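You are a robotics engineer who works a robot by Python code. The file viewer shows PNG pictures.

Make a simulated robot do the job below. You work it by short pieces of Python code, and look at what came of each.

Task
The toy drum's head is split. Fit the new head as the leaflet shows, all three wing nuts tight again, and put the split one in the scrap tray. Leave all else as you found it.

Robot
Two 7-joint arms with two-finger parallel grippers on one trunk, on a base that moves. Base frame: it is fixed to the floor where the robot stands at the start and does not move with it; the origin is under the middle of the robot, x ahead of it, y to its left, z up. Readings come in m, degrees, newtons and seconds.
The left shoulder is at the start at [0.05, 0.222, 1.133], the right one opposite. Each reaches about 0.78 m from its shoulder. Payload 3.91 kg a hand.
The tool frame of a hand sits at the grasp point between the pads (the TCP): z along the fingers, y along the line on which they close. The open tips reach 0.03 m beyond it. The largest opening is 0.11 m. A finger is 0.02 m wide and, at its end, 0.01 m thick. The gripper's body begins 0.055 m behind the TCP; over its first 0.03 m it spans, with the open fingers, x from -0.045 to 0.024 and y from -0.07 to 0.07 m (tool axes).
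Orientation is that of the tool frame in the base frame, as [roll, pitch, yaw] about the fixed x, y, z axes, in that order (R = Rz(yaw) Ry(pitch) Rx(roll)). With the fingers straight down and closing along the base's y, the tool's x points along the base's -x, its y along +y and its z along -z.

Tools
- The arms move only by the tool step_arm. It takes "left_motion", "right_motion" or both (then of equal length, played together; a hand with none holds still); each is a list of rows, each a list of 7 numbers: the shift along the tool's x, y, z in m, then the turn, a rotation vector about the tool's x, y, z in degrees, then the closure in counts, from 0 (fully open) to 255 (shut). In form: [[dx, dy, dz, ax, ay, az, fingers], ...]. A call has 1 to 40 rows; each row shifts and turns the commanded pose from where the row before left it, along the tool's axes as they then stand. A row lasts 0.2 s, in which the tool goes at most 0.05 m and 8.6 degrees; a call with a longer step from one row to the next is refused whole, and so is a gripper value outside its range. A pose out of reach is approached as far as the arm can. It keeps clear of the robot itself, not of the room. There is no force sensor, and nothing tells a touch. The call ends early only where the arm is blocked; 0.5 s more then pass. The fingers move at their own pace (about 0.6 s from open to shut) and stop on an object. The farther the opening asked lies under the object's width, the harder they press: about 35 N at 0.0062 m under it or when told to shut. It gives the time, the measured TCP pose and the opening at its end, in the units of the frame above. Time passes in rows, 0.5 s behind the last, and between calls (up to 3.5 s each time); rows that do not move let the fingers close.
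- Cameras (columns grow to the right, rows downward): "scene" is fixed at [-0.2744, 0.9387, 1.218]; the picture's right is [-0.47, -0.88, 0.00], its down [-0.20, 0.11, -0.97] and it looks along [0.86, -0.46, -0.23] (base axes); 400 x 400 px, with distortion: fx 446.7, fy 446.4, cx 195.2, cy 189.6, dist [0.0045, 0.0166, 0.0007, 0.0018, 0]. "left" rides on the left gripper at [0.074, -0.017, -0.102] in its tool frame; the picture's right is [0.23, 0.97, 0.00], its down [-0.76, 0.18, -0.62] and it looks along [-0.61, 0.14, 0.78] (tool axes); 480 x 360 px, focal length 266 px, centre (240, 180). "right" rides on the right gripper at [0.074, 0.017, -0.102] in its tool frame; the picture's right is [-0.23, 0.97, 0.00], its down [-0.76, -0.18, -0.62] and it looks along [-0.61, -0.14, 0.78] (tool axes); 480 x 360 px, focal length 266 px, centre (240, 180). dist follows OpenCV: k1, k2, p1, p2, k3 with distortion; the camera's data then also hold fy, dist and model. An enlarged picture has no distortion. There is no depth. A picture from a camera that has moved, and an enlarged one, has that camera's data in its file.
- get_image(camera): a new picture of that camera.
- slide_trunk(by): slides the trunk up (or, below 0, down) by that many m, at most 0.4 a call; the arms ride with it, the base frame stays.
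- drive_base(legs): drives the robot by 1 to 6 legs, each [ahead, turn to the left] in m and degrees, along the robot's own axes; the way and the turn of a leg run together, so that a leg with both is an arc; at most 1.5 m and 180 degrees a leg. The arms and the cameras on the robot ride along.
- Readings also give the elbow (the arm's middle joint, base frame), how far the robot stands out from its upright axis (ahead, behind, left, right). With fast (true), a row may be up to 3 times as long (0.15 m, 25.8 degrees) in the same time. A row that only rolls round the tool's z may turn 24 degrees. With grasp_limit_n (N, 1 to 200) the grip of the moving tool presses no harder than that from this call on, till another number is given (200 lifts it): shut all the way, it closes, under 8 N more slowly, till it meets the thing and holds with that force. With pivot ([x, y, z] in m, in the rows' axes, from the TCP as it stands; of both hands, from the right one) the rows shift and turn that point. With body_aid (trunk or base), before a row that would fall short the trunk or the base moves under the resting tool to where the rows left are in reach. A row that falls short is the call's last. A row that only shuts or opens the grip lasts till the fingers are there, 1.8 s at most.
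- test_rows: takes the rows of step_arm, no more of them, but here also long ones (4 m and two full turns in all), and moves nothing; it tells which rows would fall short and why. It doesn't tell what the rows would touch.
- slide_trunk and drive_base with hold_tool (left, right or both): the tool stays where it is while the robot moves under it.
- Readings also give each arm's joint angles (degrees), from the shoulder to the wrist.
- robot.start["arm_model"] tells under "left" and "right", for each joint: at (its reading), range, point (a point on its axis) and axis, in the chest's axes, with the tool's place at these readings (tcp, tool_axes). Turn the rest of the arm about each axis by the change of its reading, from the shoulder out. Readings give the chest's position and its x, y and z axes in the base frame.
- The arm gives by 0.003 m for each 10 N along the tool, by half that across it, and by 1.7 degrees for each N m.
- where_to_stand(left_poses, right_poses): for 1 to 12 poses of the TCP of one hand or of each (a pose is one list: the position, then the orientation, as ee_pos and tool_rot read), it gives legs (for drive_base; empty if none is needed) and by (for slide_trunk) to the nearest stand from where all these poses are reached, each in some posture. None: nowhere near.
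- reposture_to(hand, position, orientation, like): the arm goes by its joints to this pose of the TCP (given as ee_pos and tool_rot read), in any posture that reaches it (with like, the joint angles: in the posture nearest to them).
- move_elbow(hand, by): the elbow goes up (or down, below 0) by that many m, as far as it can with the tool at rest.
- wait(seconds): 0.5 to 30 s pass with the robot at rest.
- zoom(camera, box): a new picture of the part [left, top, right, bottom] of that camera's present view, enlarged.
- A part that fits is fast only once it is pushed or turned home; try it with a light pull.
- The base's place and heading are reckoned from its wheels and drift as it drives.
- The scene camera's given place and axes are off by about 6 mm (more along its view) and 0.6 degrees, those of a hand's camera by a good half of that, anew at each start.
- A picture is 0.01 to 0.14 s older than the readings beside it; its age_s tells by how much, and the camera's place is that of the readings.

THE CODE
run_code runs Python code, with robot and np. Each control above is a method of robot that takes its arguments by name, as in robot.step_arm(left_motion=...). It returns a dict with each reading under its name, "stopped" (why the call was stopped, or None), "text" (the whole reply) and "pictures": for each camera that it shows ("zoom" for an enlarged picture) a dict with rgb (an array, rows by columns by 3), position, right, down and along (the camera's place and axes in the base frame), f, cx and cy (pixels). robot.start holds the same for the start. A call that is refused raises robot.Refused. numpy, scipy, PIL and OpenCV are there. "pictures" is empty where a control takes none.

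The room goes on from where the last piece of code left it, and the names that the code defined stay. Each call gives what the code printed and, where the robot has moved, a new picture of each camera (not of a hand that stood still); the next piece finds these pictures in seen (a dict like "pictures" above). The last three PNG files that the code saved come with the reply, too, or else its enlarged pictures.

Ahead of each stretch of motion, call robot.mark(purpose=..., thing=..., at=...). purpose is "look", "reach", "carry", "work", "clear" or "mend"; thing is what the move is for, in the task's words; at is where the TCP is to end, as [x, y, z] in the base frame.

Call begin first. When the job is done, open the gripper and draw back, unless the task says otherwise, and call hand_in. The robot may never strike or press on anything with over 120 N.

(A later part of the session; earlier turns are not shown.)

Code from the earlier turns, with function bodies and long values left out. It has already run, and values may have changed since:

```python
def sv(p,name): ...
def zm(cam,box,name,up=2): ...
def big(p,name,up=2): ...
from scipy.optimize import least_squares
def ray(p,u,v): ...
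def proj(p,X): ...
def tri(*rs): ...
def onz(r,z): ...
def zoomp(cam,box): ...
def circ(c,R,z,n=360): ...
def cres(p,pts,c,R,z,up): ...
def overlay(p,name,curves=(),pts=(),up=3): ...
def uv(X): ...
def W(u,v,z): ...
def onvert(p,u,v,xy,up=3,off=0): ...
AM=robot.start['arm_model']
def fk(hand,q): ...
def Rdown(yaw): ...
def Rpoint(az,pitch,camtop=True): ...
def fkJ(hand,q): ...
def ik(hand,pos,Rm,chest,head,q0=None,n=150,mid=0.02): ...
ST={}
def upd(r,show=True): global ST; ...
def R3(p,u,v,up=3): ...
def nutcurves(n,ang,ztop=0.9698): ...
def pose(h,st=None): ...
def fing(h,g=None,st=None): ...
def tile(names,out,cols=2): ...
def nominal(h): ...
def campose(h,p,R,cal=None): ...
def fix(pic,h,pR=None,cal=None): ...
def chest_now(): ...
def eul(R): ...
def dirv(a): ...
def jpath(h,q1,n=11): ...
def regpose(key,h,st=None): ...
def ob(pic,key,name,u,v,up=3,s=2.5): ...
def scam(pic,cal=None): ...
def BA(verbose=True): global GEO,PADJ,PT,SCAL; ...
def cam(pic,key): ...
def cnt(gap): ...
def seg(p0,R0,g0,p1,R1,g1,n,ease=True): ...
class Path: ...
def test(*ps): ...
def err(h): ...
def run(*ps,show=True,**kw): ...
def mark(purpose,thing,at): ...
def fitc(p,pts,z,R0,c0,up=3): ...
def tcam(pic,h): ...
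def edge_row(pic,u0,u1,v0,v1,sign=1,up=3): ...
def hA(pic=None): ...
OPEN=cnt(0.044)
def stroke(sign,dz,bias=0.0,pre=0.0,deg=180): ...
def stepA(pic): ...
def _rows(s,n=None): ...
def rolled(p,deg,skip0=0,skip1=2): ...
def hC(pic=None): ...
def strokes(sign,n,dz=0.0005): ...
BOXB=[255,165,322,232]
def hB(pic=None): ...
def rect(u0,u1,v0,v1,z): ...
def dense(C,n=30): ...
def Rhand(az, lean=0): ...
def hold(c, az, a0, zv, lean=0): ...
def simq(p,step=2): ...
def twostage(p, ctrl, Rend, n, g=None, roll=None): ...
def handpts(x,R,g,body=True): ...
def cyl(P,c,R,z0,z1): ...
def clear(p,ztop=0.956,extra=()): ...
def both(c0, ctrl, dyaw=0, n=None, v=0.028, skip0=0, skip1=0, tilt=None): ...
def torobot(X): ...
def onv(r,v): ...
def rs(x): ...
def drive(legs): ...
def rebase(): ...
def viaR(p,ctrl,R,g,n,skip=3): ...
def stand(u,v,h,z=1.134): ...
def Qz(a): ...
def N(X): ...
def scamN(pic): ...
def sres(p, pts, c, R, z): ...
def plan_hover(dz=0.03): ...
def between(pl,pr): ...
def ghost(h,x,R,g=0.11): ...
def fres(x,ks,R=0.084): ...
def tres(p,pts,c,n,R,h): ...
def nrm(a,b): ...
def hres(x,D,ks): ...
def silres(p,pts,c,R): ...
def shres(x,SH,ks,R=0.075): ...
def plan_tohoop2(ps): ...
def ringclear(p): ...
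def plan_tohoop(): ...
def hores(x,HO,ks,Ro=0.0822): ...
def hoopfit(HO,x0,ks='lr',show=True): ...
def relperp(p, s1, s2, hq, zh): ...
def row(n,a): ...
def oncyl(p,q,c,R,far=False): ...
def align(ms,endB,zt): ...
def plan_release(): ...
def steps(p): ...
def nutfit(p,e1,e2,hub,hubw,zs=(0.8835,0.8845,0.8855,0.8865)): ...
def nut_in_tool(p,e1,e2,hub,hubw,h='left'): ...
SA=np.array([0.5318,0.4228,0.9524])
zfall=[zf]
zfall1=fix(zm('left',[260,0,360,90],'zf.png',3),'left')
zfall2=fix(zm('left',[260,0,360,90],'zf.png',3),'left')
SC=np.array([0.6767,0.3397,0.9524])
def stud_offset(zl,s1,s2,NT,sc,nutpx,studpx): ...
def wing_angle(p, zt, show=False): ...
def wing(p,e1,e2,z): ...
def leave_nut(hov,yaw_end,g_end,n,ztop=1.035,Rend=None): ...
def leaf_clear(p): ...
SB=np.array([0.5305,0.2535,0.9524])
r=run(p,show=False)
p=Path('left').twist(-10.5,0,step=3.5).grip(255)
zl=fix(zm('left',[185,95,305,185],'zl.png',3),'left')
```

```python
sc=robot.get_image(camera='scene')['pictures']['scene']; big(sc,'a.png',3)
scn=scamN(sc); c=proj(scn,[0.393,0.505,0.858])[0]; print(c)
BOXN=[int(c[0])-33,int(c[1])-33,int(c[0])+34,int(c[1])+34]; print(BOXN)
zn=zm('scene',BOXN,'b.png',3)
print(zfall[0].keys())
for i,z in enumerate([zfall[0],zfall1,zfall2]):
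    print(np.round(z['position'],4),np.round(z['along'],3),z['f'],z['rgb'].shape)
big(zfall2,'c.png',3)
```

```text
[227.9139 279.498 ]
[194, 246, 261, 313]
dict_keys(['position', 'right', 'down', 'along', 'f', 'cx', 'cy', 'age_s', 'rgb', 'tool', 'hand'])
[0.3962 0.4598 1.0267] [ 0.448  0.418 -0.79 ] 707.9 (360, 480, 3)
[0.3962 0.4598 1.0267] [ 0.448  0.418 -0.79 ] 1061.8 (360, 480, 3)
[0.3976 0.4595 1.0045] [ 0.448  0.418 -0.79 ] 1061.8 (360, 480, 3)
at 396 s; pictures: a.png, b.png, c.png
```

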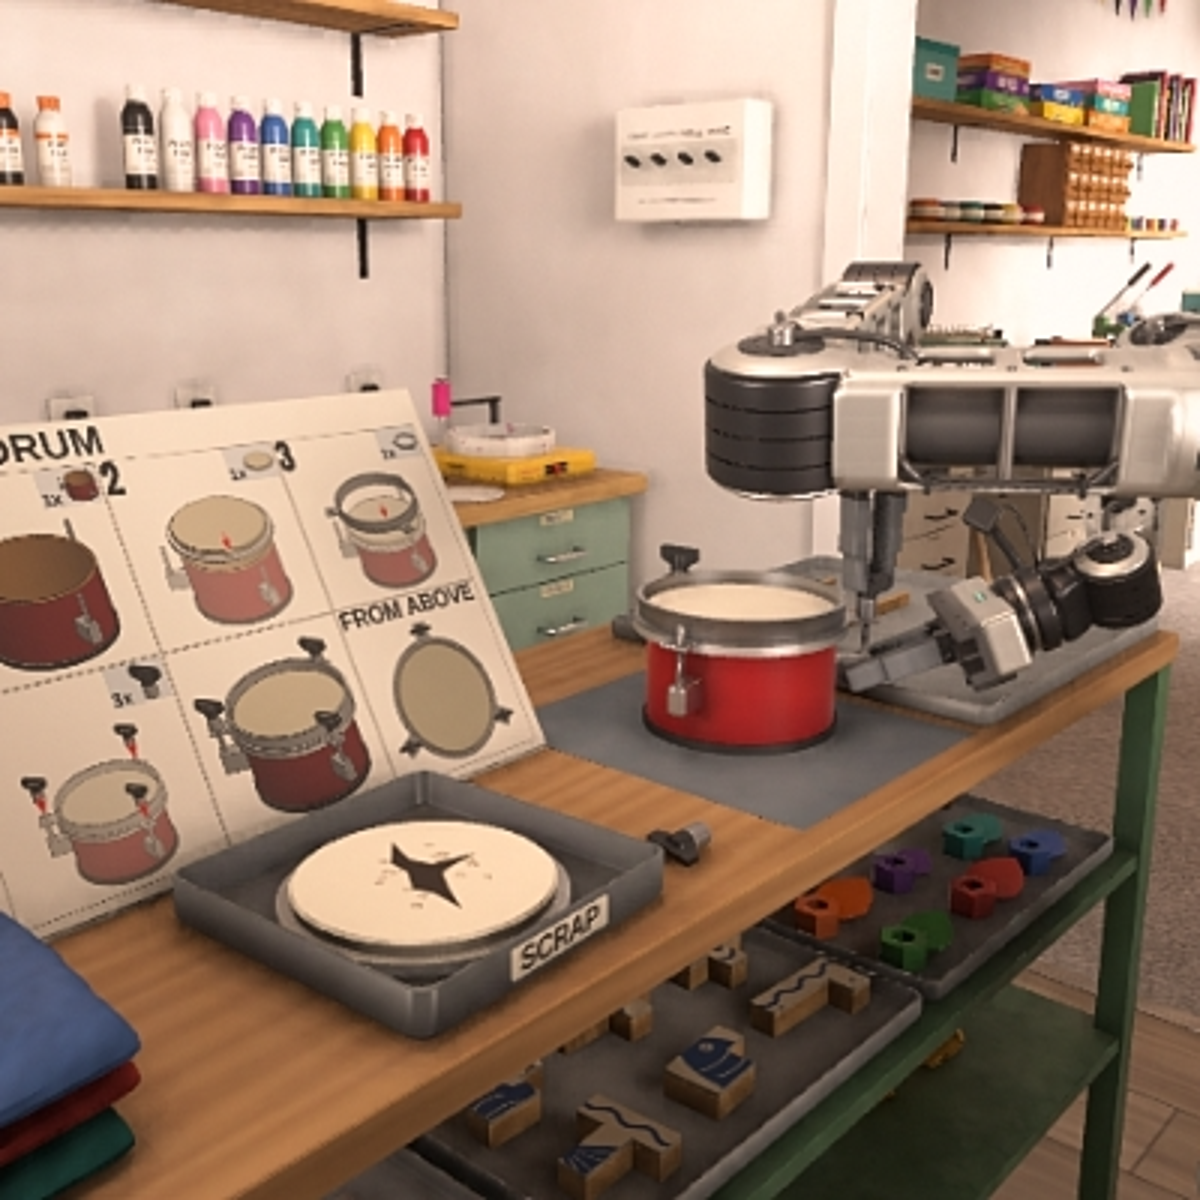

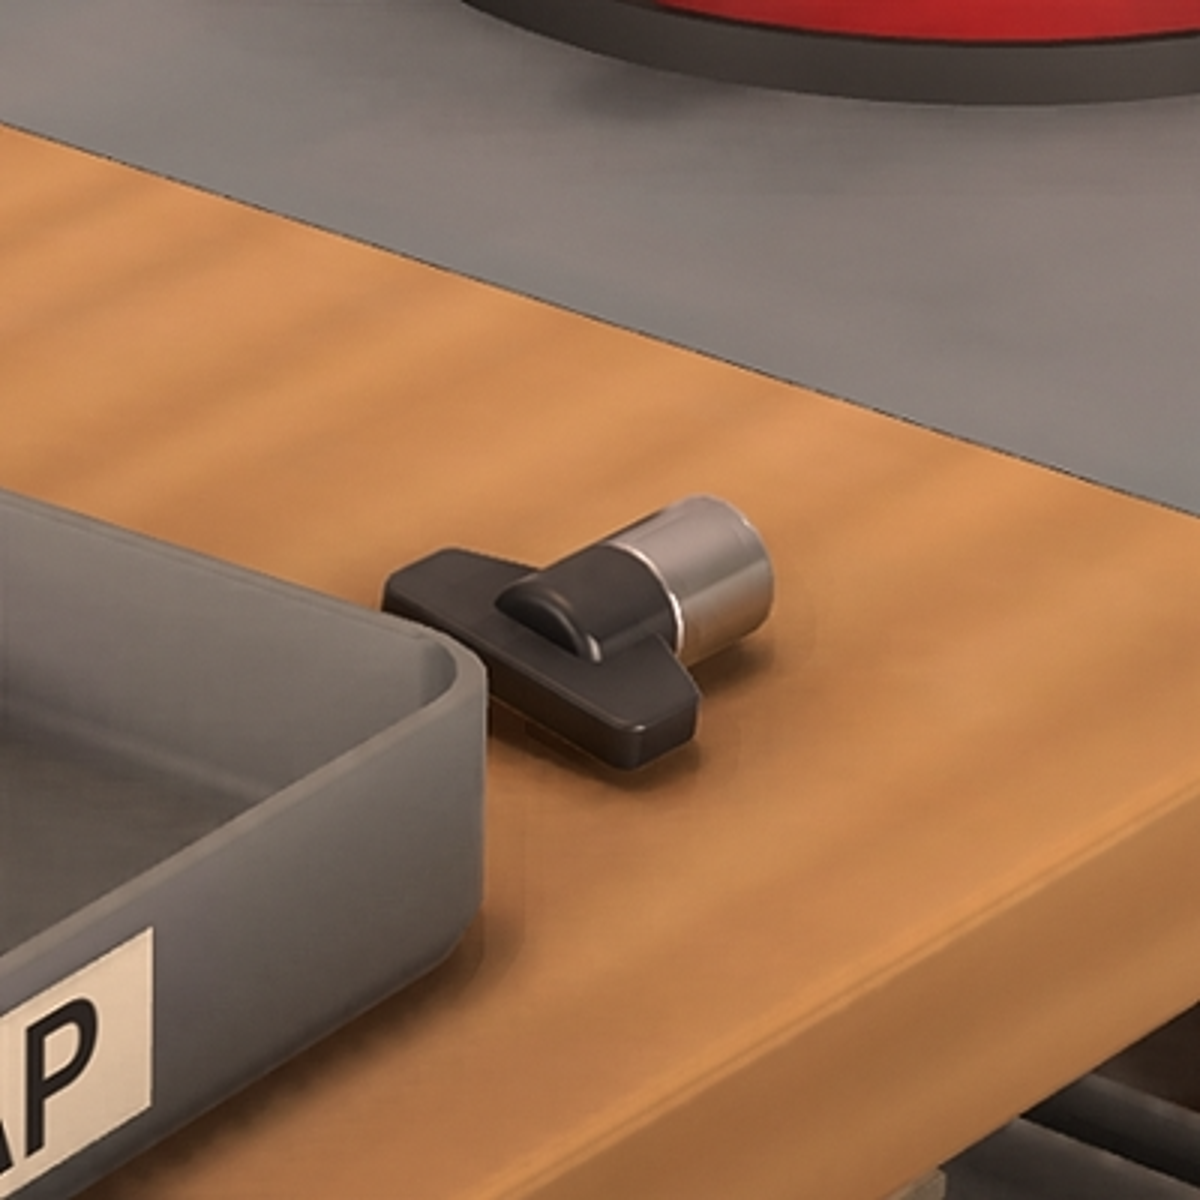

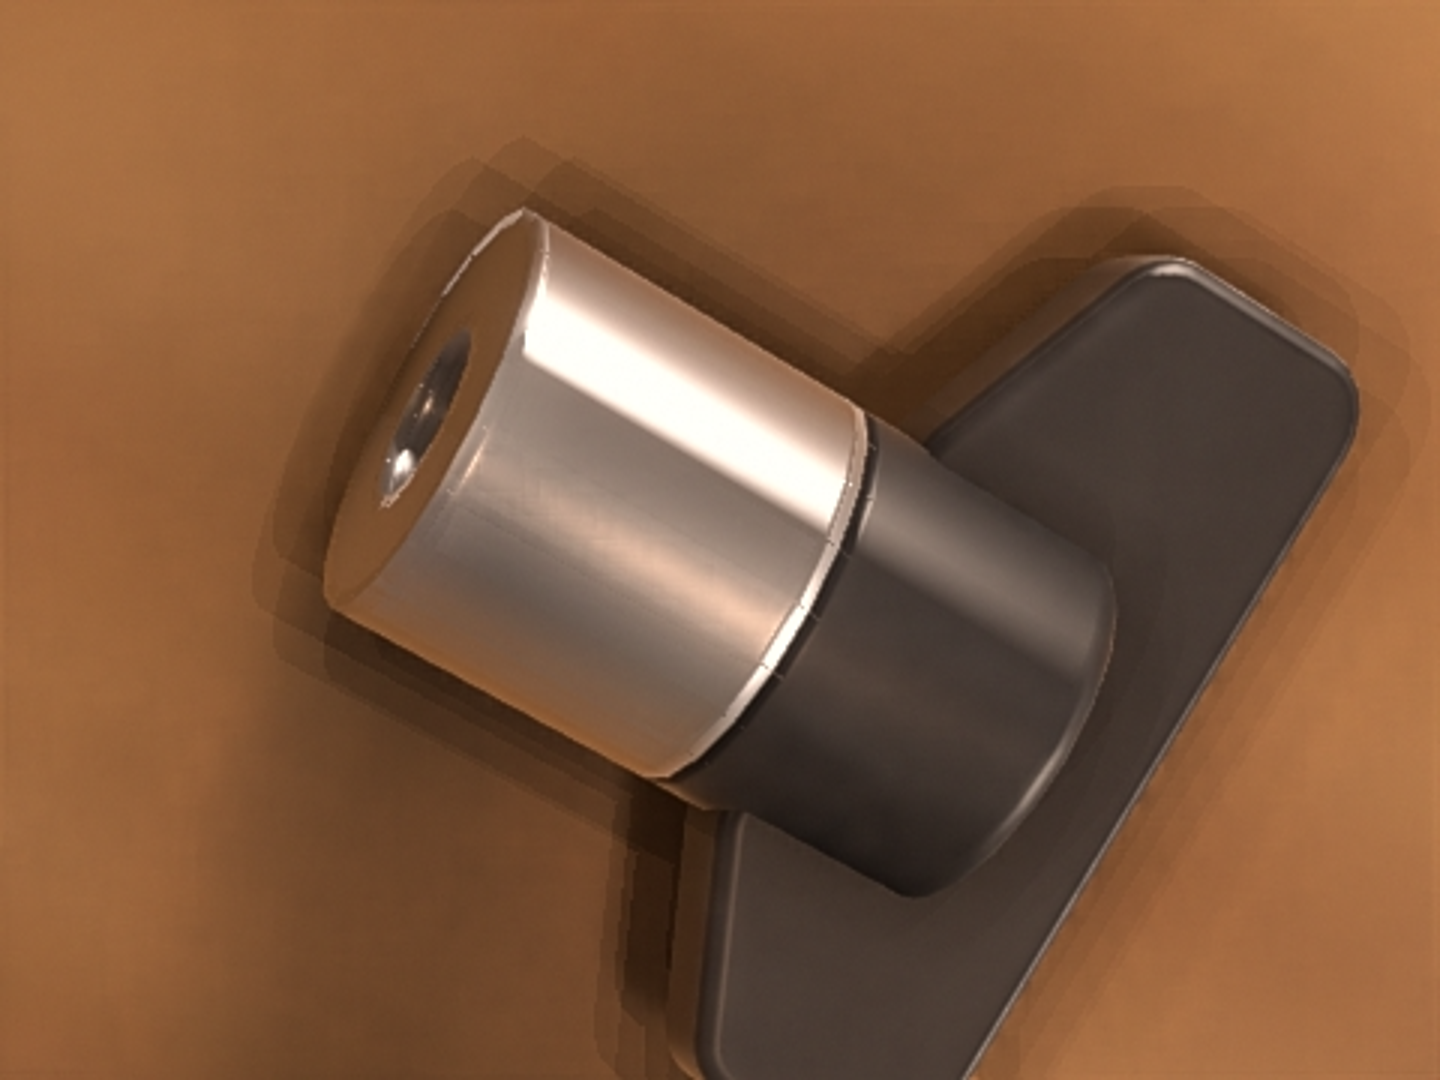

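```python
print(np.array(AM['left']['range']))
def nutframe(az,tilt,roll):
    # s: from the bore end toward the wing; tilt>0: bore end raised; y along the wing; w normal to the wing
    s=np.cos(np.radians(tilt))*dirv(az)-np.sin(np.radians(tilt))*np.array([0,0,1.]); y=dirv(az+90); w=np.cross(s,y)
    c,n=np.cos(np.radians(roll)),np.sin(np.radians(roll)); return np.stack([s,c*y+n*w,-n*y+c*w],1)
def ring(P,F,s,R,n=120):
    a=np.linspace(0,2*np.pi,n); return P+s*F[:,0]+R*(np.cos(a)[:,None]*F[:,1]+np.sin(a)[:,None]*F[:,2])
def dcirc(pic,q,P,F,s,R):
    o,d=R3(pic,*q); C=ring(P,F,s,R,720)-o; e=np.cross(C,d); i=np.linalg.norm(e,axis=1).argmin()
    t=C[(i+1)%719]-C[i-1 if i else 718]; n=np.cross(t,d); n/=np.linalg.norm(n); return 1000*(C[i]@n)
def dsil(pic,q,P,F,R):
    o,d=R3(pic,*q); n=np.cross(F[:,0],d); n/=np.linalg.norm(n); return 1000*(abs((P-o)@n)-R)
def dpt(pic,q,X):
    o,d=R3(pic,*q); return 1000*np.cross(X-o,d)
scz=scamN(zn)
def res(v):
    P=v[:3]; F=nutframe(*v[3:6]); R=0.0078; sr,sh=v[6:8]; Ps=P+v[8:11]; r=[]
    r+=list(dpt(zfall2,(425,420),P))+list(dpt(zfall1,(380,320),P))+list(0.5*dpt(zfall[0],(733,212),P))
    r+=[dsil(zfall2,q,P,F,R) for q in [(530,212),(862,408),(332,605),(655,778)]]
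    r+=[dsil(zfall1,q,P,F,R) for q in [(465,132),(765,305),(298,492),(590,643)]]
    r+=[dcirc(zfall2,q,P,F,0,R) for q in [(545,250),(525,340),(485,430),(420,530),(470,255),(410,345),(355,460),(326,570)]]
    r+=[dcirc(zfall2,q,P,F,sr,R) for q in [(860,440),(835,535),(803,605),(765,665),(715,740)]]
    r+=[dcirc(zfall2,q,P,F,sh,R) for q in [(1113,600),(1100,680),(1060,765),(1000,845)]]
    r+=[dsil(scz,q,Ps,F,R) for q in [(600,545),(690,497),(690,668),(755,630),(515,583)]]
    r+=[dcirc(scz,q,Ps,F,0,R) for q in [(712,495),(748,517),(773,575),(766,615)]]
    r+=[dcirc(scz,q,Ps,F,sr,R) for q in [(625,547),(655,570),(678,615)]]
    # wing corners: upper face, top edge
    r+=list(0.5*dpt(zfall2,(1362,395),P+F@[0.036,-0.018,0.003]))+list(0.5*dpt(zfall2,(1362,395),P+F@[0.036,-0.018,0.003])*0)
    r+=list(0.5*dpt(scz,(628,735),Ps+F@[0.036,0.018,0.003])*0)
    r+=list(v[8:11]*100)+[0.01*(v[5]+16)]
    return np.array(r)
v0=np.r_[0.3993,0.4909,0.8589,117,4,-16,0.014,0.029,0,0,0]
for sg in (1,-1):
    X=v0[:3]+nutframe(117,4,-16)@[0.036,sg*0.018,0.003]; print(sg,X.round(4),proj(zfall2,X)*3,proj(scz,X)*3)
```

```text
[[ -66.  170.]
 [ -23.  147.]
 [-147.  147.]
 [   2.  144.]
 [-164.  164.]
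 [-115.  115.]
 [-172.  172.]]
1 [0.3669 0.5145 0.8543] [[1408.8934  168.9397]] [[662.0434 746.4711]]
-1 [0.3974 0.5309 0.8642] [[1067.1275 1084.1616]] [[374.7184 576.6836]]
at 396 s; pictures: none, as the robot has not moved
```

```python
def dline(pic,q,X,t):
    o,d=R3(pic,*q); n=np.cross(t,d); n/=np.linalg.norm(n); return 1000*((X-o)@n)
def res(v):
    P=v[:3]; F=nutframe(*v[3:6]); R=0.0078; sr,sh=v[6:8]; Ps=P+v[8:11]; st=v[11]; r=[]
    r+=list(dpt(zfall2,(425,420),P))+list(dpt(zfall1,(380,320),P))+list(0.3*dpt(zfall[0],(733,212),P))
    r+=[dsil(zfall2,q,P,F,R) for q in [(530,212),(862,408),(332,605),(655,778)]]
    r+=[dsil(zfall1,q,P,F,R) for q in [(465,132),(765,305),(298,492),(590,643)]]
    r+=[dcirc(zfall2,q,P,F,0,R) for q in [(525,340),(485,430),(420,530),(410,345),(355,460)]]
    r+=[dcirc(zfall2,q,P,F,sr,R) for q in [(835,535),(803,605),(765,665),(715,740)]]
    r+=[dcirc(zfall2,q,P,F,sh,R) for q in [(1100,680),(1060,765),(1000,845)]]
    r+=[dsil(scz,q,Ps,F,R) for q in [(600,545),(690,497),(690,668),(755,630),(515,583)]]
    r+=[dcirc(scz,q,Ps,F,0,R) for q in [(712,495),(748,517),(773,575),(766,615)]]
    r+=[dcirc(scz,q,Ps,F,sr,R) for q in [(625,547),(655,570),(678,615)]]
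    r+=[dline(zfall2,q,P+F@[st,0,0.0028],F[:,1]) for q in [(1345,450),(965,1078)]]
    r+=[dline(scz,q,Ps+F@[st,0,0.0028],F[:,1]) for q in [(400,600),(610,722)]]
    r+=[dline(scz,q,Ps+F@[st,0,-0.0028],F[:,1]) for q in [(490,700),(612,766)]]
    r+=list(v[8:11]*50)
    return np.array(r)
v0=np.r_[0.3993,0.4909,0.8589,117,4,-16,0.014,0.029,0,0,0,0.036]
o=least_squares(res,v0,x_scale=[1e-3]*3+[1]*3+[1e-3]*6,diff_step=None); v=o.x; print(v.round(4)); print(o.fun.round(2))
PN=v[:3].copy(); FN=nutframe(*v[3:6])
def onwing(pic,q,w=0.003,P=PN):
    o,d=R3(pic,*q); X=o+d*((P+w*FN[:,2]-o)@FN[:,2])/(d@FN[:,2]); return (1000*FN.T@(X-P)).round(1)
for q in [(935,455),(1165,262),(1362,385),(730,812),(703,1060)]: print(q,onwing(zfall2,q))
def nutcurves(P,F):
    wg=np.array([[16.5,7.8],[24,18],[36,18],[36,-18],[24,-18],[16.5,-7.8]])/1000
    return [ring(P,F,s,0.0078) for s in (0,v[6],v[7])]+[np.array([P+F@[a,b,w] for a,b in wg]) for w in (0.003,-0.003)]
overlay(zfall2,'a.png',nutcurves(PN,FN)); overlay(scz,'b.png',nutcurves(PN+v[8:11],FN)); overlay(zfall1,'c.png',nutcurves(PN,FN))
print('lowest',[c[:,2].min().round(4) for c in nutcurves(PN,FN)])
```

```text
[  0.3986   0.4911   0.8601 107.7484   3.5607  -7.9982   0.015    0.0282  -0.0047  -0.0004  -0.0013   0.0346]
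[ 0.15 -1.13 -0.25  0.73  1.15  0.23  0.2   0.36  0.07 -1.03 -1.06  0.81  0.88  0.98  1.13 -0.97 -1.22  0.08  0.04  0.16 -0.16 -0.34  0.28  0.15
  0.09 -0.48  0.27 -0.02 -0.25 -0.24 -0.27  0.19  0.04  0.44  0.13  0.28 -0.02 -0.19  0.05 -0.02 -0.12 -0.02 -0.1   0.03  0.33  0.06 -0.25 -0.23
 -0.02 -0.07]
(935, 455) [18.7  6.3  3. ]
(1165, 262) [23.4 15.8  3. ]
(1362, 385) [33.6 15.8  3. ]
(730, 812) [18.3 -8.5  3. ]
(703, 1060) [ 22.8 -17.6   3. ]
lowest [np.float64(0.8523), np.float64(0.8514), np.float64(0.8505), np.float64(0.8583), np.float64(0.8524)]
at 396 s; pictures: a.png, b.png, c.png
```

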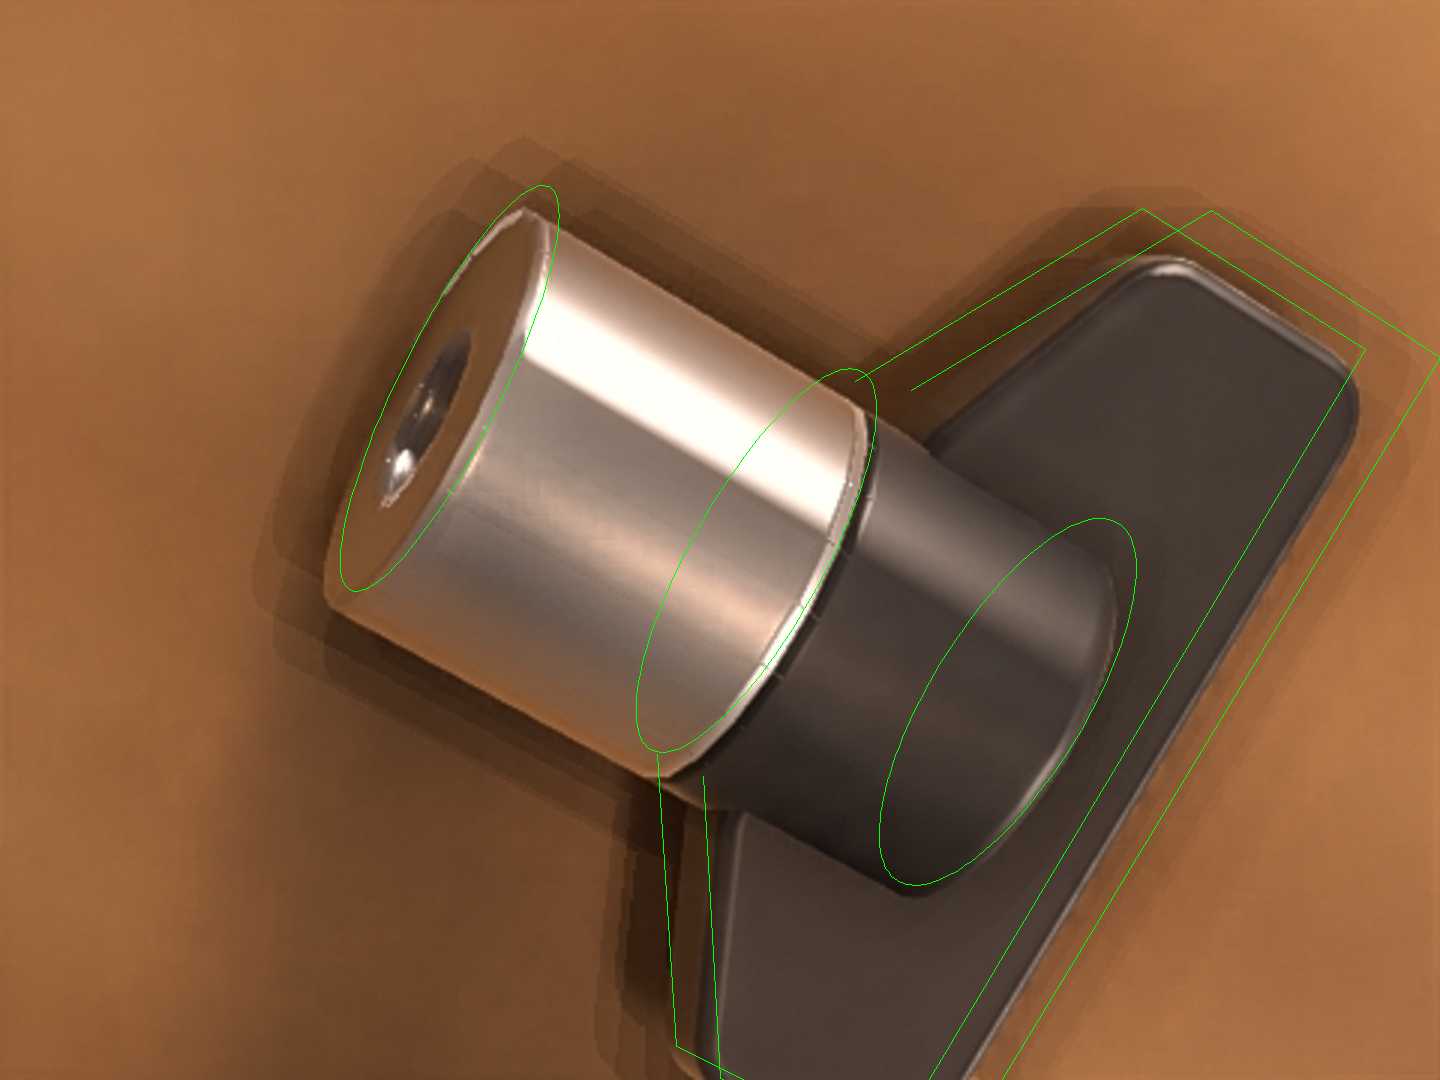

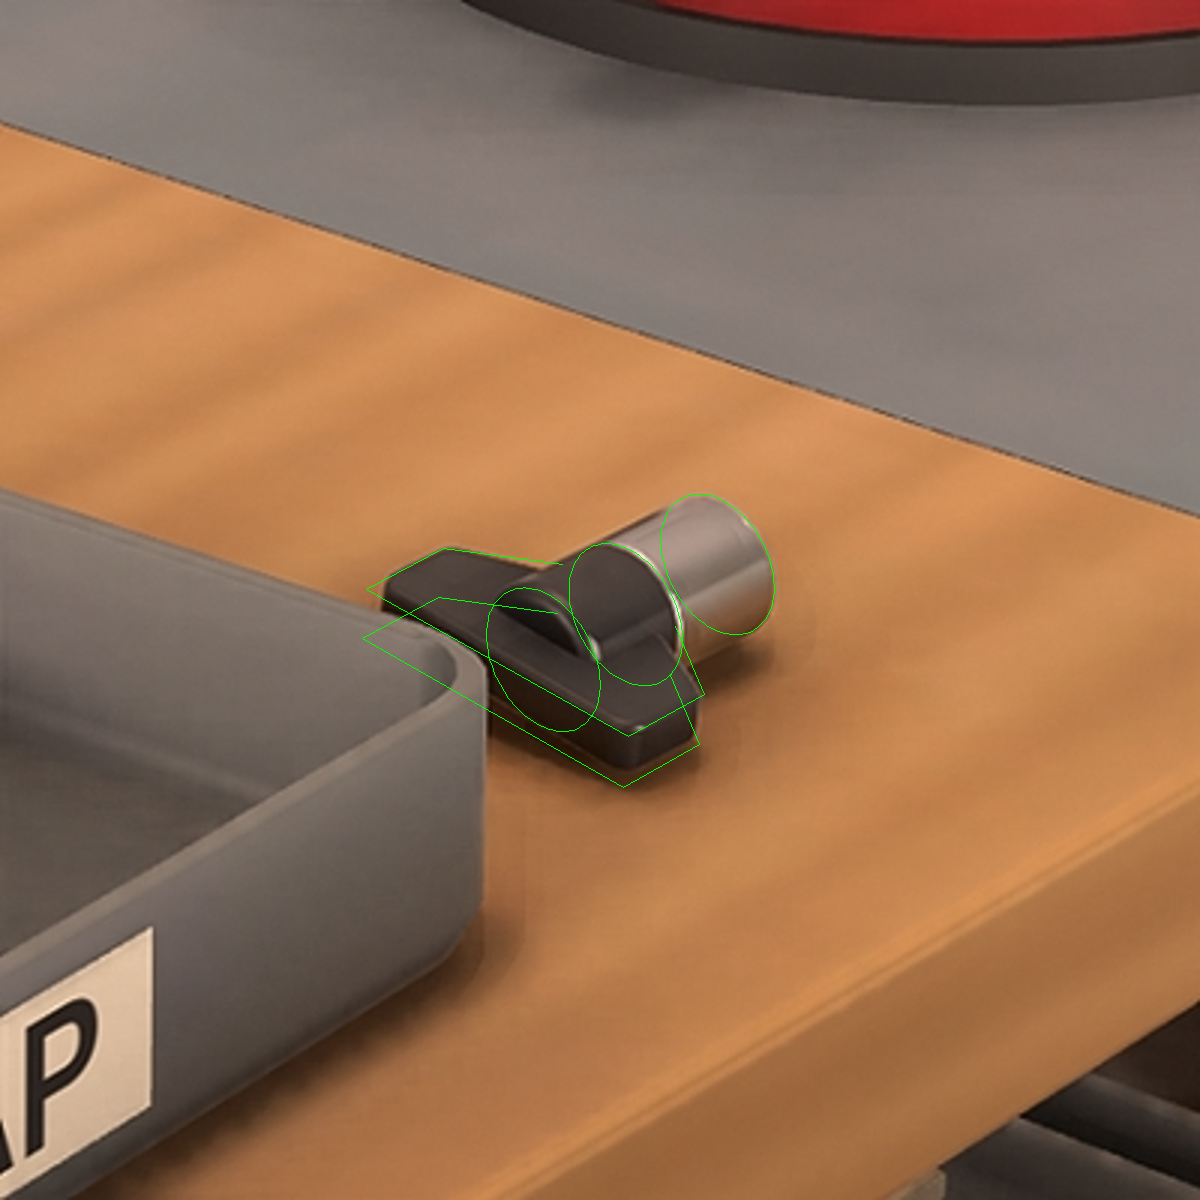

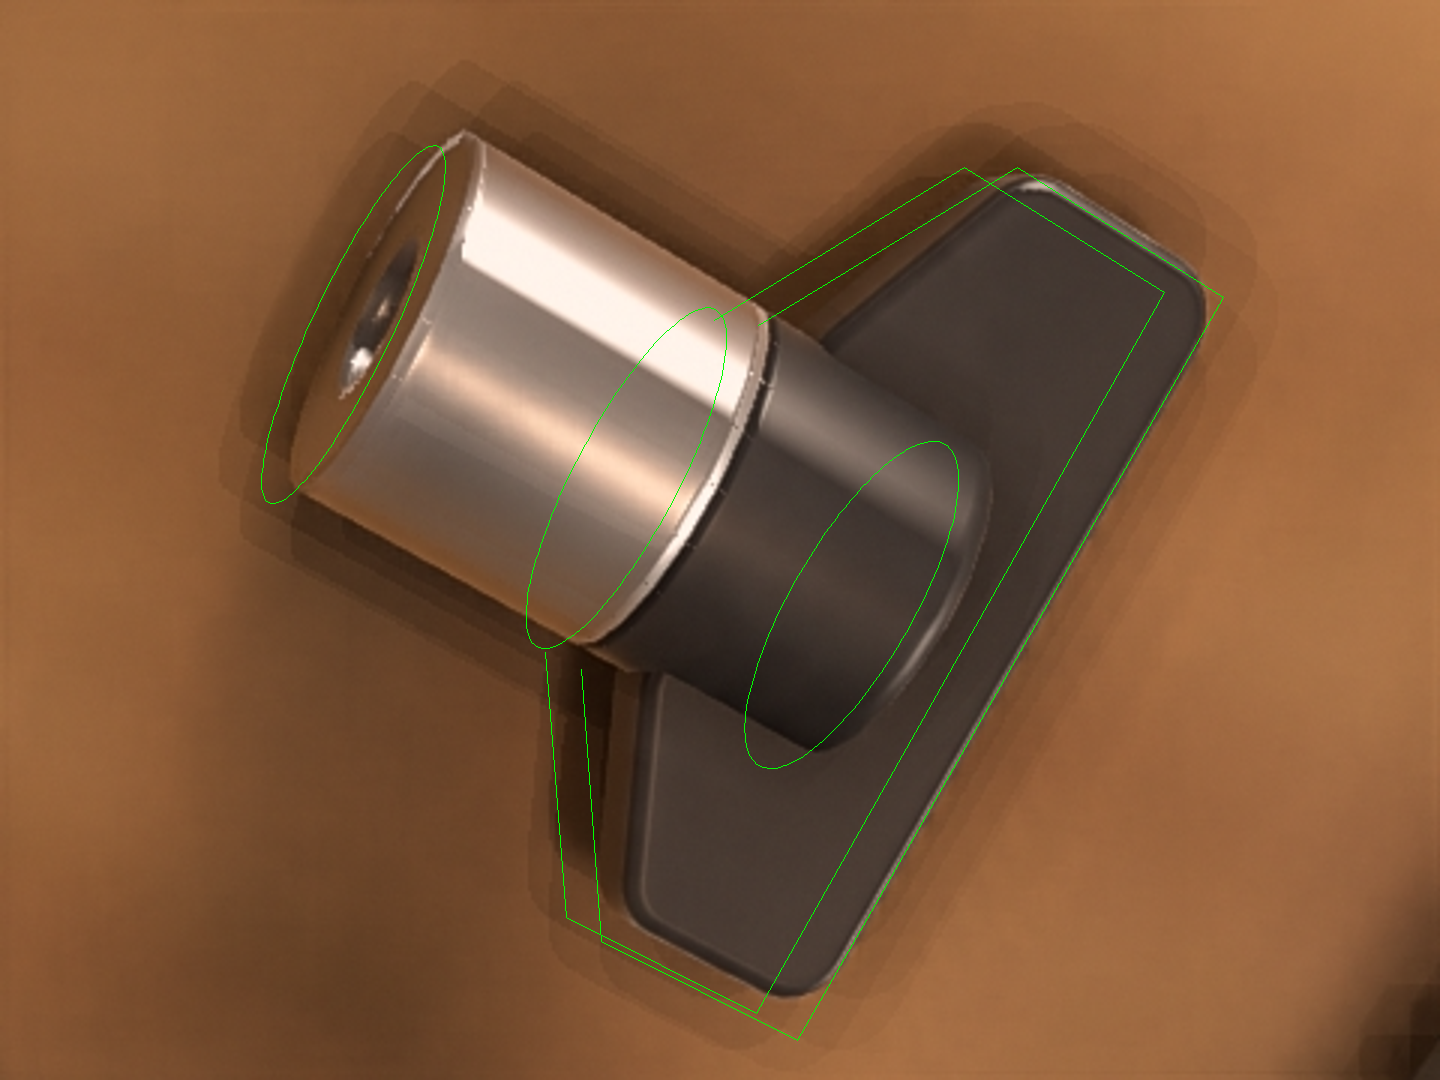

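```python
ch,hd=chest_now(); q=np.array(ST['left_joint angles'])
AZ=108
def Rg(az,lean): return Rhand(az,lean)
for lean in (4,14,24):
    R=Rg(AZ,lean); x=PN+0.006*FN[:,0]-0.024*R[:,2]
    q0=q.copy(); q0[6]=-30
    qq,e,el=ik('left',x,R,ch,hd,q0); print('pick',lean,qq,e,el)
    for az in (270,280,290,300,310,320,330):
        R2=Rpoint(az,lean-4); x2=np.r_[SA[:2],0.955]-0.024*R2[:,2]
        q2,e,el=ik('left',x2,R2,ch,hd,qq,n=300); T,Rr,pts,J=fkJ('left',q2)
        print('   ',az,q2,e,'elb',el,'wrist',(Qz(hd)@pts[5]+ch).round(3))
print('scrap',[W(u,v,0.885).round(3) for u,v in [(-0.13,0.278),(0.1,0.278),(-0.13,0.5),(0.1,0.5)]])
pr=fix(robot.get_image(camera='right')['pictures']['right'],'right'); print('stud A in right cam',proj(pr,np.r_[SA[:2],0.9524]))
print(scn['position'],scn['along'])
```

```text
pick 4 [ 42.  88. -53. 113.  88. -78. -63.] 0.0 [0.11  0.54  1.124]
    270 [ 168.  -21.  -70.    4.   96. -103. -170.] 0.7966 elb [0.241 0.14  1.402] wrist [0.322 0.054 1.665]
    280 [  36.   41.  -10.   53.  129. -112.   92.] 0.0 elb [0.256 0.471 0.963] wrist [0.494 0.634 0.954]
    290 [ 168.  145. -145.   85.  111. -107. -170.] 0.4023 elb [0.083 0.412 0.9  ] wrist [0.274 0.629 0.907]
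    300 [ 17.  60. -19.  77. -26.  77. -96.] 0.0 elb [0.156 0.509 0.994] wrist [0.425 0.609 0.955]
    310 [  3.  62.  -8.  88. -25.  63. -96.] 0.0 elb [0.12  0.506 0.993] wrist [0.395 0.588 0.96 ]
    320 [  -8.   72.   -9.   97.   -7.   46. -111.] 0.0 elb [0.094 0.52  1.036] wrist [0.369 0.565 0.961]
    330 [  24.   88.  -59.  106. -142.  -39.   32.] 0.0 elb [0.105 0.539 1.113] wrist [0.345 0.532 0.954]
pick 14 [ 38.  91. -52. 108. 100. -72. -73.] 0.0 [0.1   0.539 1.135]
    270 [  53.   47.  -41.   46.  137. -113.   82.] 0.0067 elb [0.28  0.495 1.019] wrist [0.531 0.634 0.992]
    280 [  38.   47.  -17.   59.  128. -107.   92.] 0.0 elb [0.243 0.489 0.982] wrist [0.494 0.633 0.994]
    290 [  34.   24.   26.   63.   97. -113. -170.] 0.3035 elb [0.287 0.414 0.923] wrist [0.474 0.629 0.971]
    300 [ 168.  145. -145.   94.  105.  -96. -170.] 0.3568 elb [0.083 0.412 0.9  ] wrist [0.29  0.608 0.944]
    310 [ 168.  145. -145.  100.  103.  -85. -170.] 0.3098 elb [0.083 0.412 0.9  ] wrist [0.299 0.591 0.968]
    320 [-12.  67.   4. 101. -34.  46. -86.] 0.0 elb [0.087 0.512 1.02 ] wrist [0.369 0.561 0.991]
    330 [  25.   92.  -55.  110.   26.   29. -134.] 0.0 elb [0.098 0.538 1.133] wrist [0.349 0.531 0.993]
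pick 24 [ 37.  92. -54. 102. 113. -69. -85.] 0.0 [0.096 0.538 1.138]
    270 [  52.   49.  -36.   54.  127. -112.   85.] 0.0 elb [0.271 0.5   1.022] wrist [0.53  0.626 1.028]
    280 [  41.   53.  -25.   66.  127. -102.   93.] 0.0 elb [0.233 0.506 1.006] wrist [0.496 0.621 1.032]
    290 [  32.   28.   20.   72.   95. -113. -170.] 0.2899 elb [0.272 0.429 0.927] wrist [0.471 0.616 1.014]
    300 [  24.   27.   25.   86.   91. -111. -170.] 0.2617 elb [0.244 0.416 0.904] wrist [0.432 0.597 1.027]
    310 [  16.   27.   27.   96.   91. -100. -170.] 0.2414 elb [0.211 0.41  0.891] wrist [0.402 0.575 1.026]
    320 [ 125.   91. -145.  107.  162.  -32. -170.] 0.3584 elb [0.098 0.538 1.125] wrist [0.371 0.546 1.03 ]
    330 [ 168.  145. -145.  113.   93.  -67. -170.] 0.2212 elb [0.083 0.412 0.9  ] wrist [0.308 0.549 1.017]
scrap [array([0.36 , 0.554, 0.885]), array([0.576, 0.634, 0.885]), array([0.283, 0.762, 0.885]), array([0.498, 0.842, 0.885])]
stud A in right cam [[ 76.2701 -48.4083]]
[-0.2729  0.925   1.211 ] [ 0.8631 -0.4535 -0.2224]
at 396 s; pictures: none, as the robot has not moved
```

```python
LL=20
def graspN(P,az,tilt,L=LL,sedge=0.0155,w=-0.0065):
    F=nutframe(az,tilt,0); R=Rhand(az,tilt+L); sp=sedge-(0.0041-w)*np.tan(np.radians(L))
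    return P+sp*F[:,0]+w*F[:,2]-R@[0.01,0,0.03],R
xg,Rgn=graspN(PN,107.7,3.6); hovN=xg-0.028*Rgn[:,2]; print(xg.round(4),hovN.round(4))
p=Path('left').grip(OPEN).by([0,0,0.012],n=1).by([0,0,0.03],n=2); k=len(p.pts)
twostage(p,[p.p+[-0.02,0.04,0.02],np.r_[0.43,0.42,1.06],hovN-0.09*Rgn[:,2],hovN],Rgn,16,g=cnt(0.032),roll=-111.7)
print(steps(p)); print(clear(p,0.957,[(SB,0.019,0.94,0.975),(SC,0.019,0.94,0.975)])); print(leaf_clear(p)); simq(p,3); r=test(p)
P=handpts(xg,Rgn,cnt(0.032)); Q=np.array([uv(a) for a in P]); m=Q[:,1]>0.27; print('lowest over tray',P[m,2].min(),'lowest',P[:,2].min())
```

```text
[0.3943 0.5045 0.8844] [0.3909 0.5152 0.91  ]
[(0, np.float64(0.0)), (12, np.float64(0.0)), (15, np.float64(0.0)), (15, np.float64(0.0)), (14, np.float64(7.1)), (18, np.float64(7.1)), (21, np.float64(7.1)), (24, np.float64(7.1)), (26, np.float64(7.1)), (27, np.float64(7.1)), (28, np.float64(7.1)), (29, np.float64(7.1)), (29, np.float64(7.1)), (28, np.float64(7.1)), (27, np.float64(7.1)), (26, np.float64(7.1)), (23, np.float64(7.1)), (21, np.float64(7.1)), (17, np.float64(7.1)), (14, np.float64(7.1))]
[2, 2, 15, 29, 34, 38, 42, 49, 58, 58, 57, 61, 74, 84, 95, 105, 115, 118, 111, 108]
[999, 999, 999, 999, 999, 999, 999, 999, 999, 211, 217, 197, 196, 194, 192, 185, 176, 165, 155, 148]
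0 [  89.   39.  -80.  109.   93.  -99. -129.] 0.0 tip [0.529 0.254 0.963] r 0.098 cam [0.614 0.248 1.103] elb [0.351 0.476 1.135]
3 [  97.   39.  -81.  107.   99. -101. -129.] 0.0 tip [0.529 0.254 1.005] r 0.098 cam [0.614 0.248 1.145] elb [0.351 0.474 1.168]
6 [  98.   51.  -80.  112.  103.  -99. -114.] 0.0 tip [0.506 0.297 1.015] r 0.085 cam [0.584 0.332 1.155] elb [0.299 0.509 1.168]
9 [  96.   67.  -78.  116.  105.  -98. -106.] 0.0 tip [0.469 0.361 1.013] r 0.112 cam [0.53  0.434 1.147] elb [0.221 0.538 1.153]
12 [  89.   82.  -75.  114.  107.  -95. -102.] 0.0 tip [0.431 0.434 0.993] r 0.176 cam [0.466 0.536 1.116] elb [0.142 0.544 1.139]
15 [  78.   92.  -74.  107.  109.  -89. -100.] 0.0 tip [0.402 0.493 0.951] r 0.235 cam [0.405 0.614 1.061] elb [0.094 0.537 1.139]
18 [ 66.  94. -74. 102. 112. -78. -90.] 0.0 tip [0.393 0.508 0.895] r 0.252 cam [0.363 0.636 0.993] elb [0.087 0.536 1.14 ]
19 [ 63.  93. -74. 101. 113. -75. -84.] 0.0 tip [0.395 0.504 0.883] r 0.247 cam [0.354 0.631 0.977] elb [0.089 0.536 1.139]
20 rows: every row is in reach
lowest over tray 0.9313781638970061 lowest 0.8528642356318468
at 396 s; pictures: scene
```

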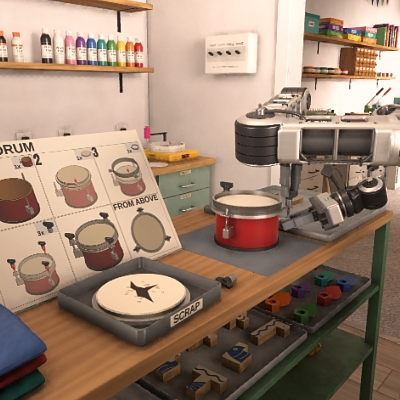

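```python
full=list(p.pts)
p1=Path('left'); p1.pts=full[:k]; p1.p,p1.R,p1.g=full[k-1]
mark('clear','wing nut on stud B',p1.p); run(p1,show=False)
p2=Path('left'); p2.pts=full[k:]; p2.p,p2.R,p2.g=full[-1]
mark('mend','tipped wing nut',xg); run(p2)
zl=fix(zoomp('left',[160,90,320,210]),'left'); overlay(zl,'a.png',nutcurves(PN,FN)+fing('left'))
zs=scamN(zoomp('scene',BOXN)); overlay(zs,'b.png',nutcurves(PN+v[8:11],FN)+[c+v[8:11] for c in fing('left')])
print('hB',hB(),'hC',hC())
```

```text
t 401.7 trunk 1.1307
  left [0.391, 0.5135, 0.9085] [-179.9, 24.1, 107.8] gap 0.0322 err [ 0.1 -1.7 -1.5] [-0.5 -0.1  0.1] q [74.4, 93.1, -84.4, 101.4, 113.2, -76.4, -83.9]
  right [0.522, 0.2424, 0.9023] [179.6, -68.3, 59.8] gap 0.016 err [ 0.9  0.7 -0.9] [ 0.2 -0.3 -0.5] q [89.5, 6.2, -122.5, 114.2, -5.2, -60.8, -67.9]
hB 0.41 hC 2.69
at 402 s; pictures: scene, left, a.png, b.png
```

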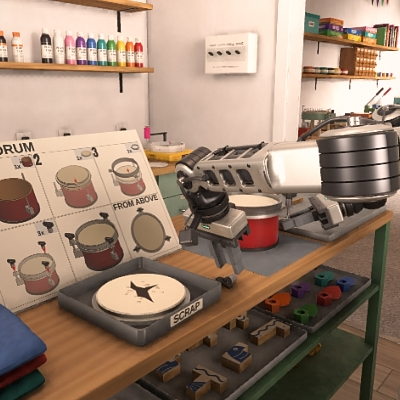

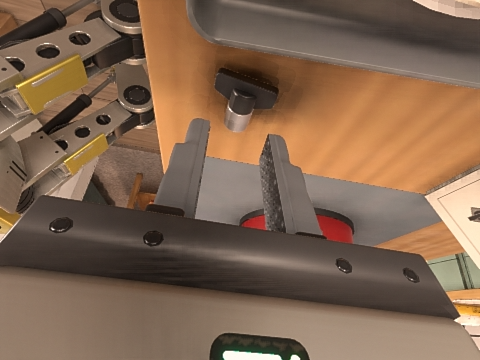

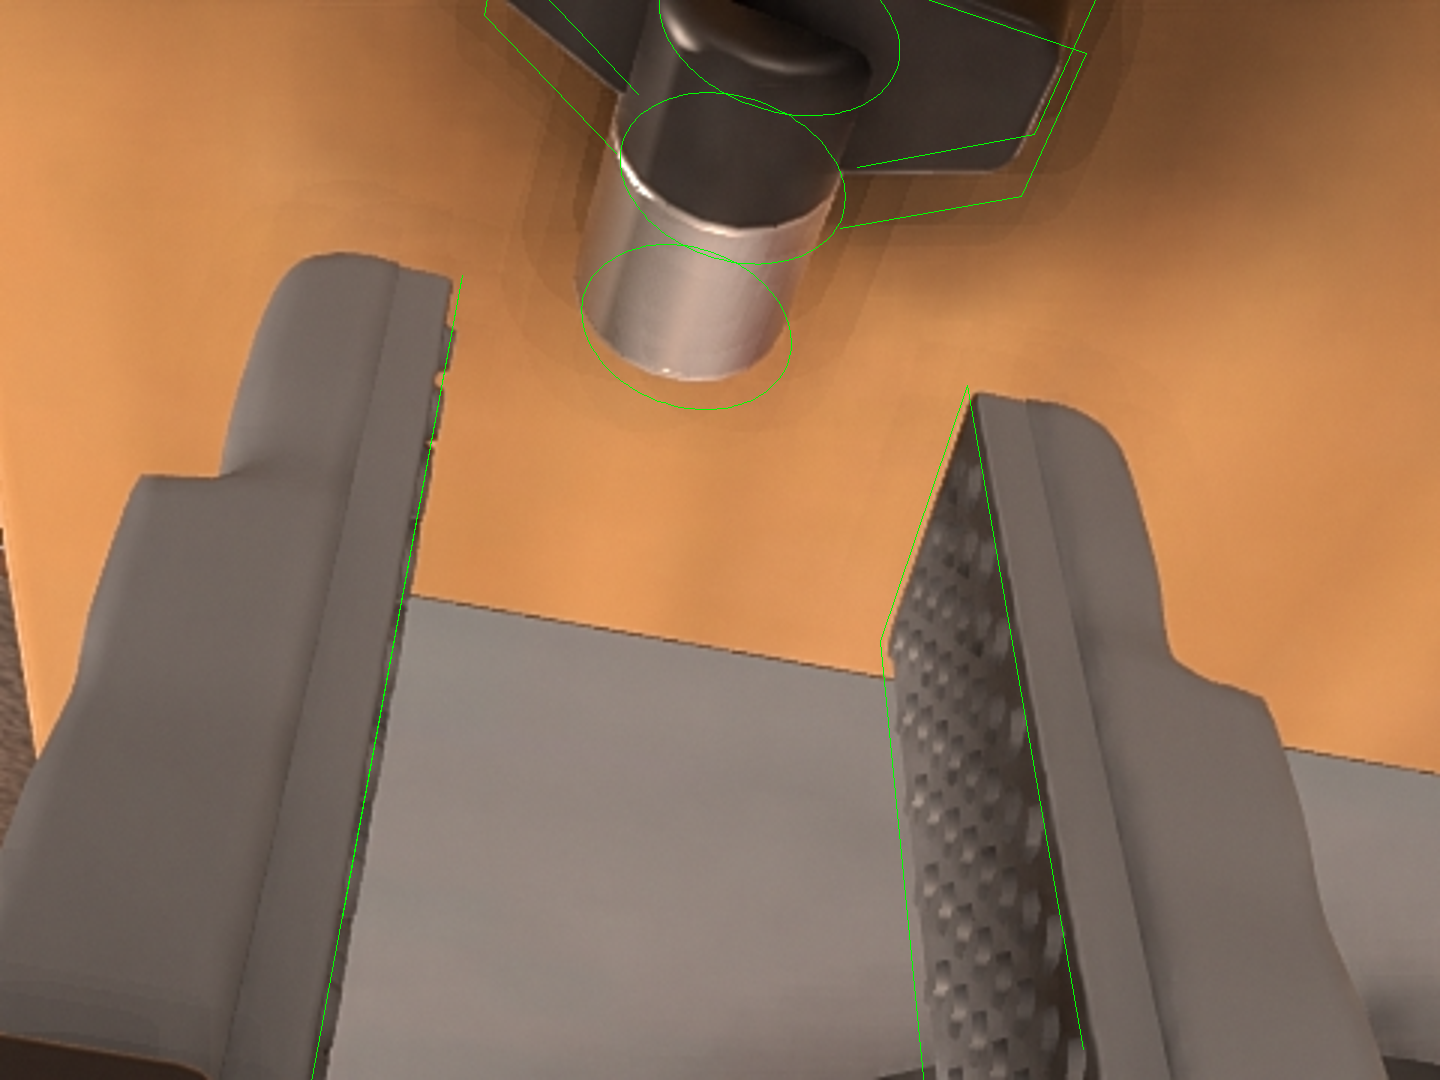

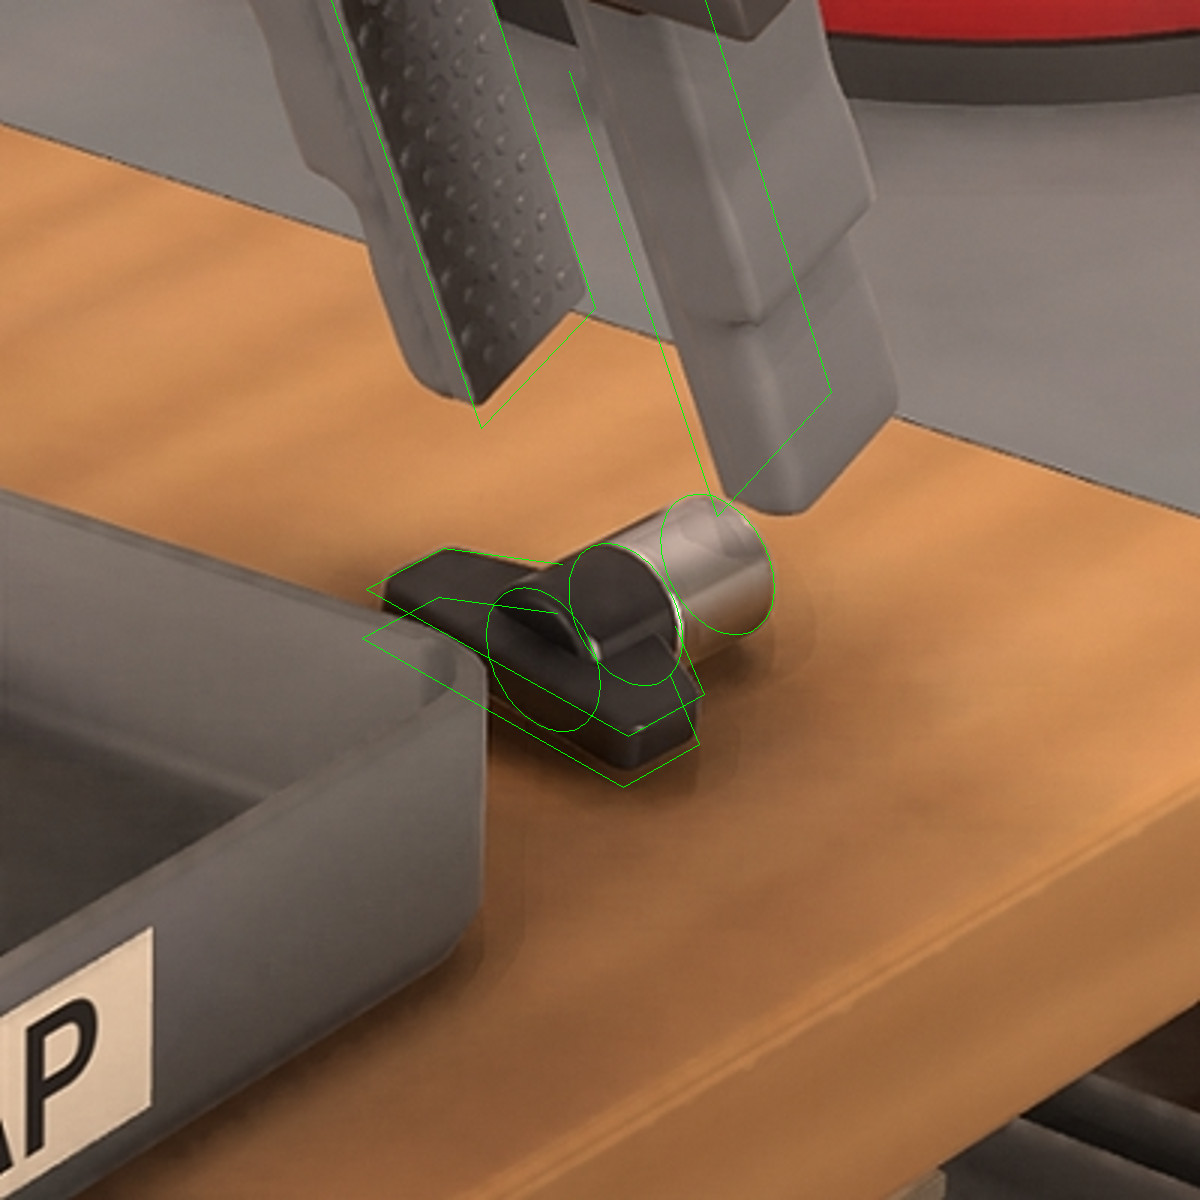

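```python
zl2=fix(zoomp('left',[185,60,305,150]),'left'); big(zl2,'a.png',3)
```

```text
at 402 s; pictures: a.png
```

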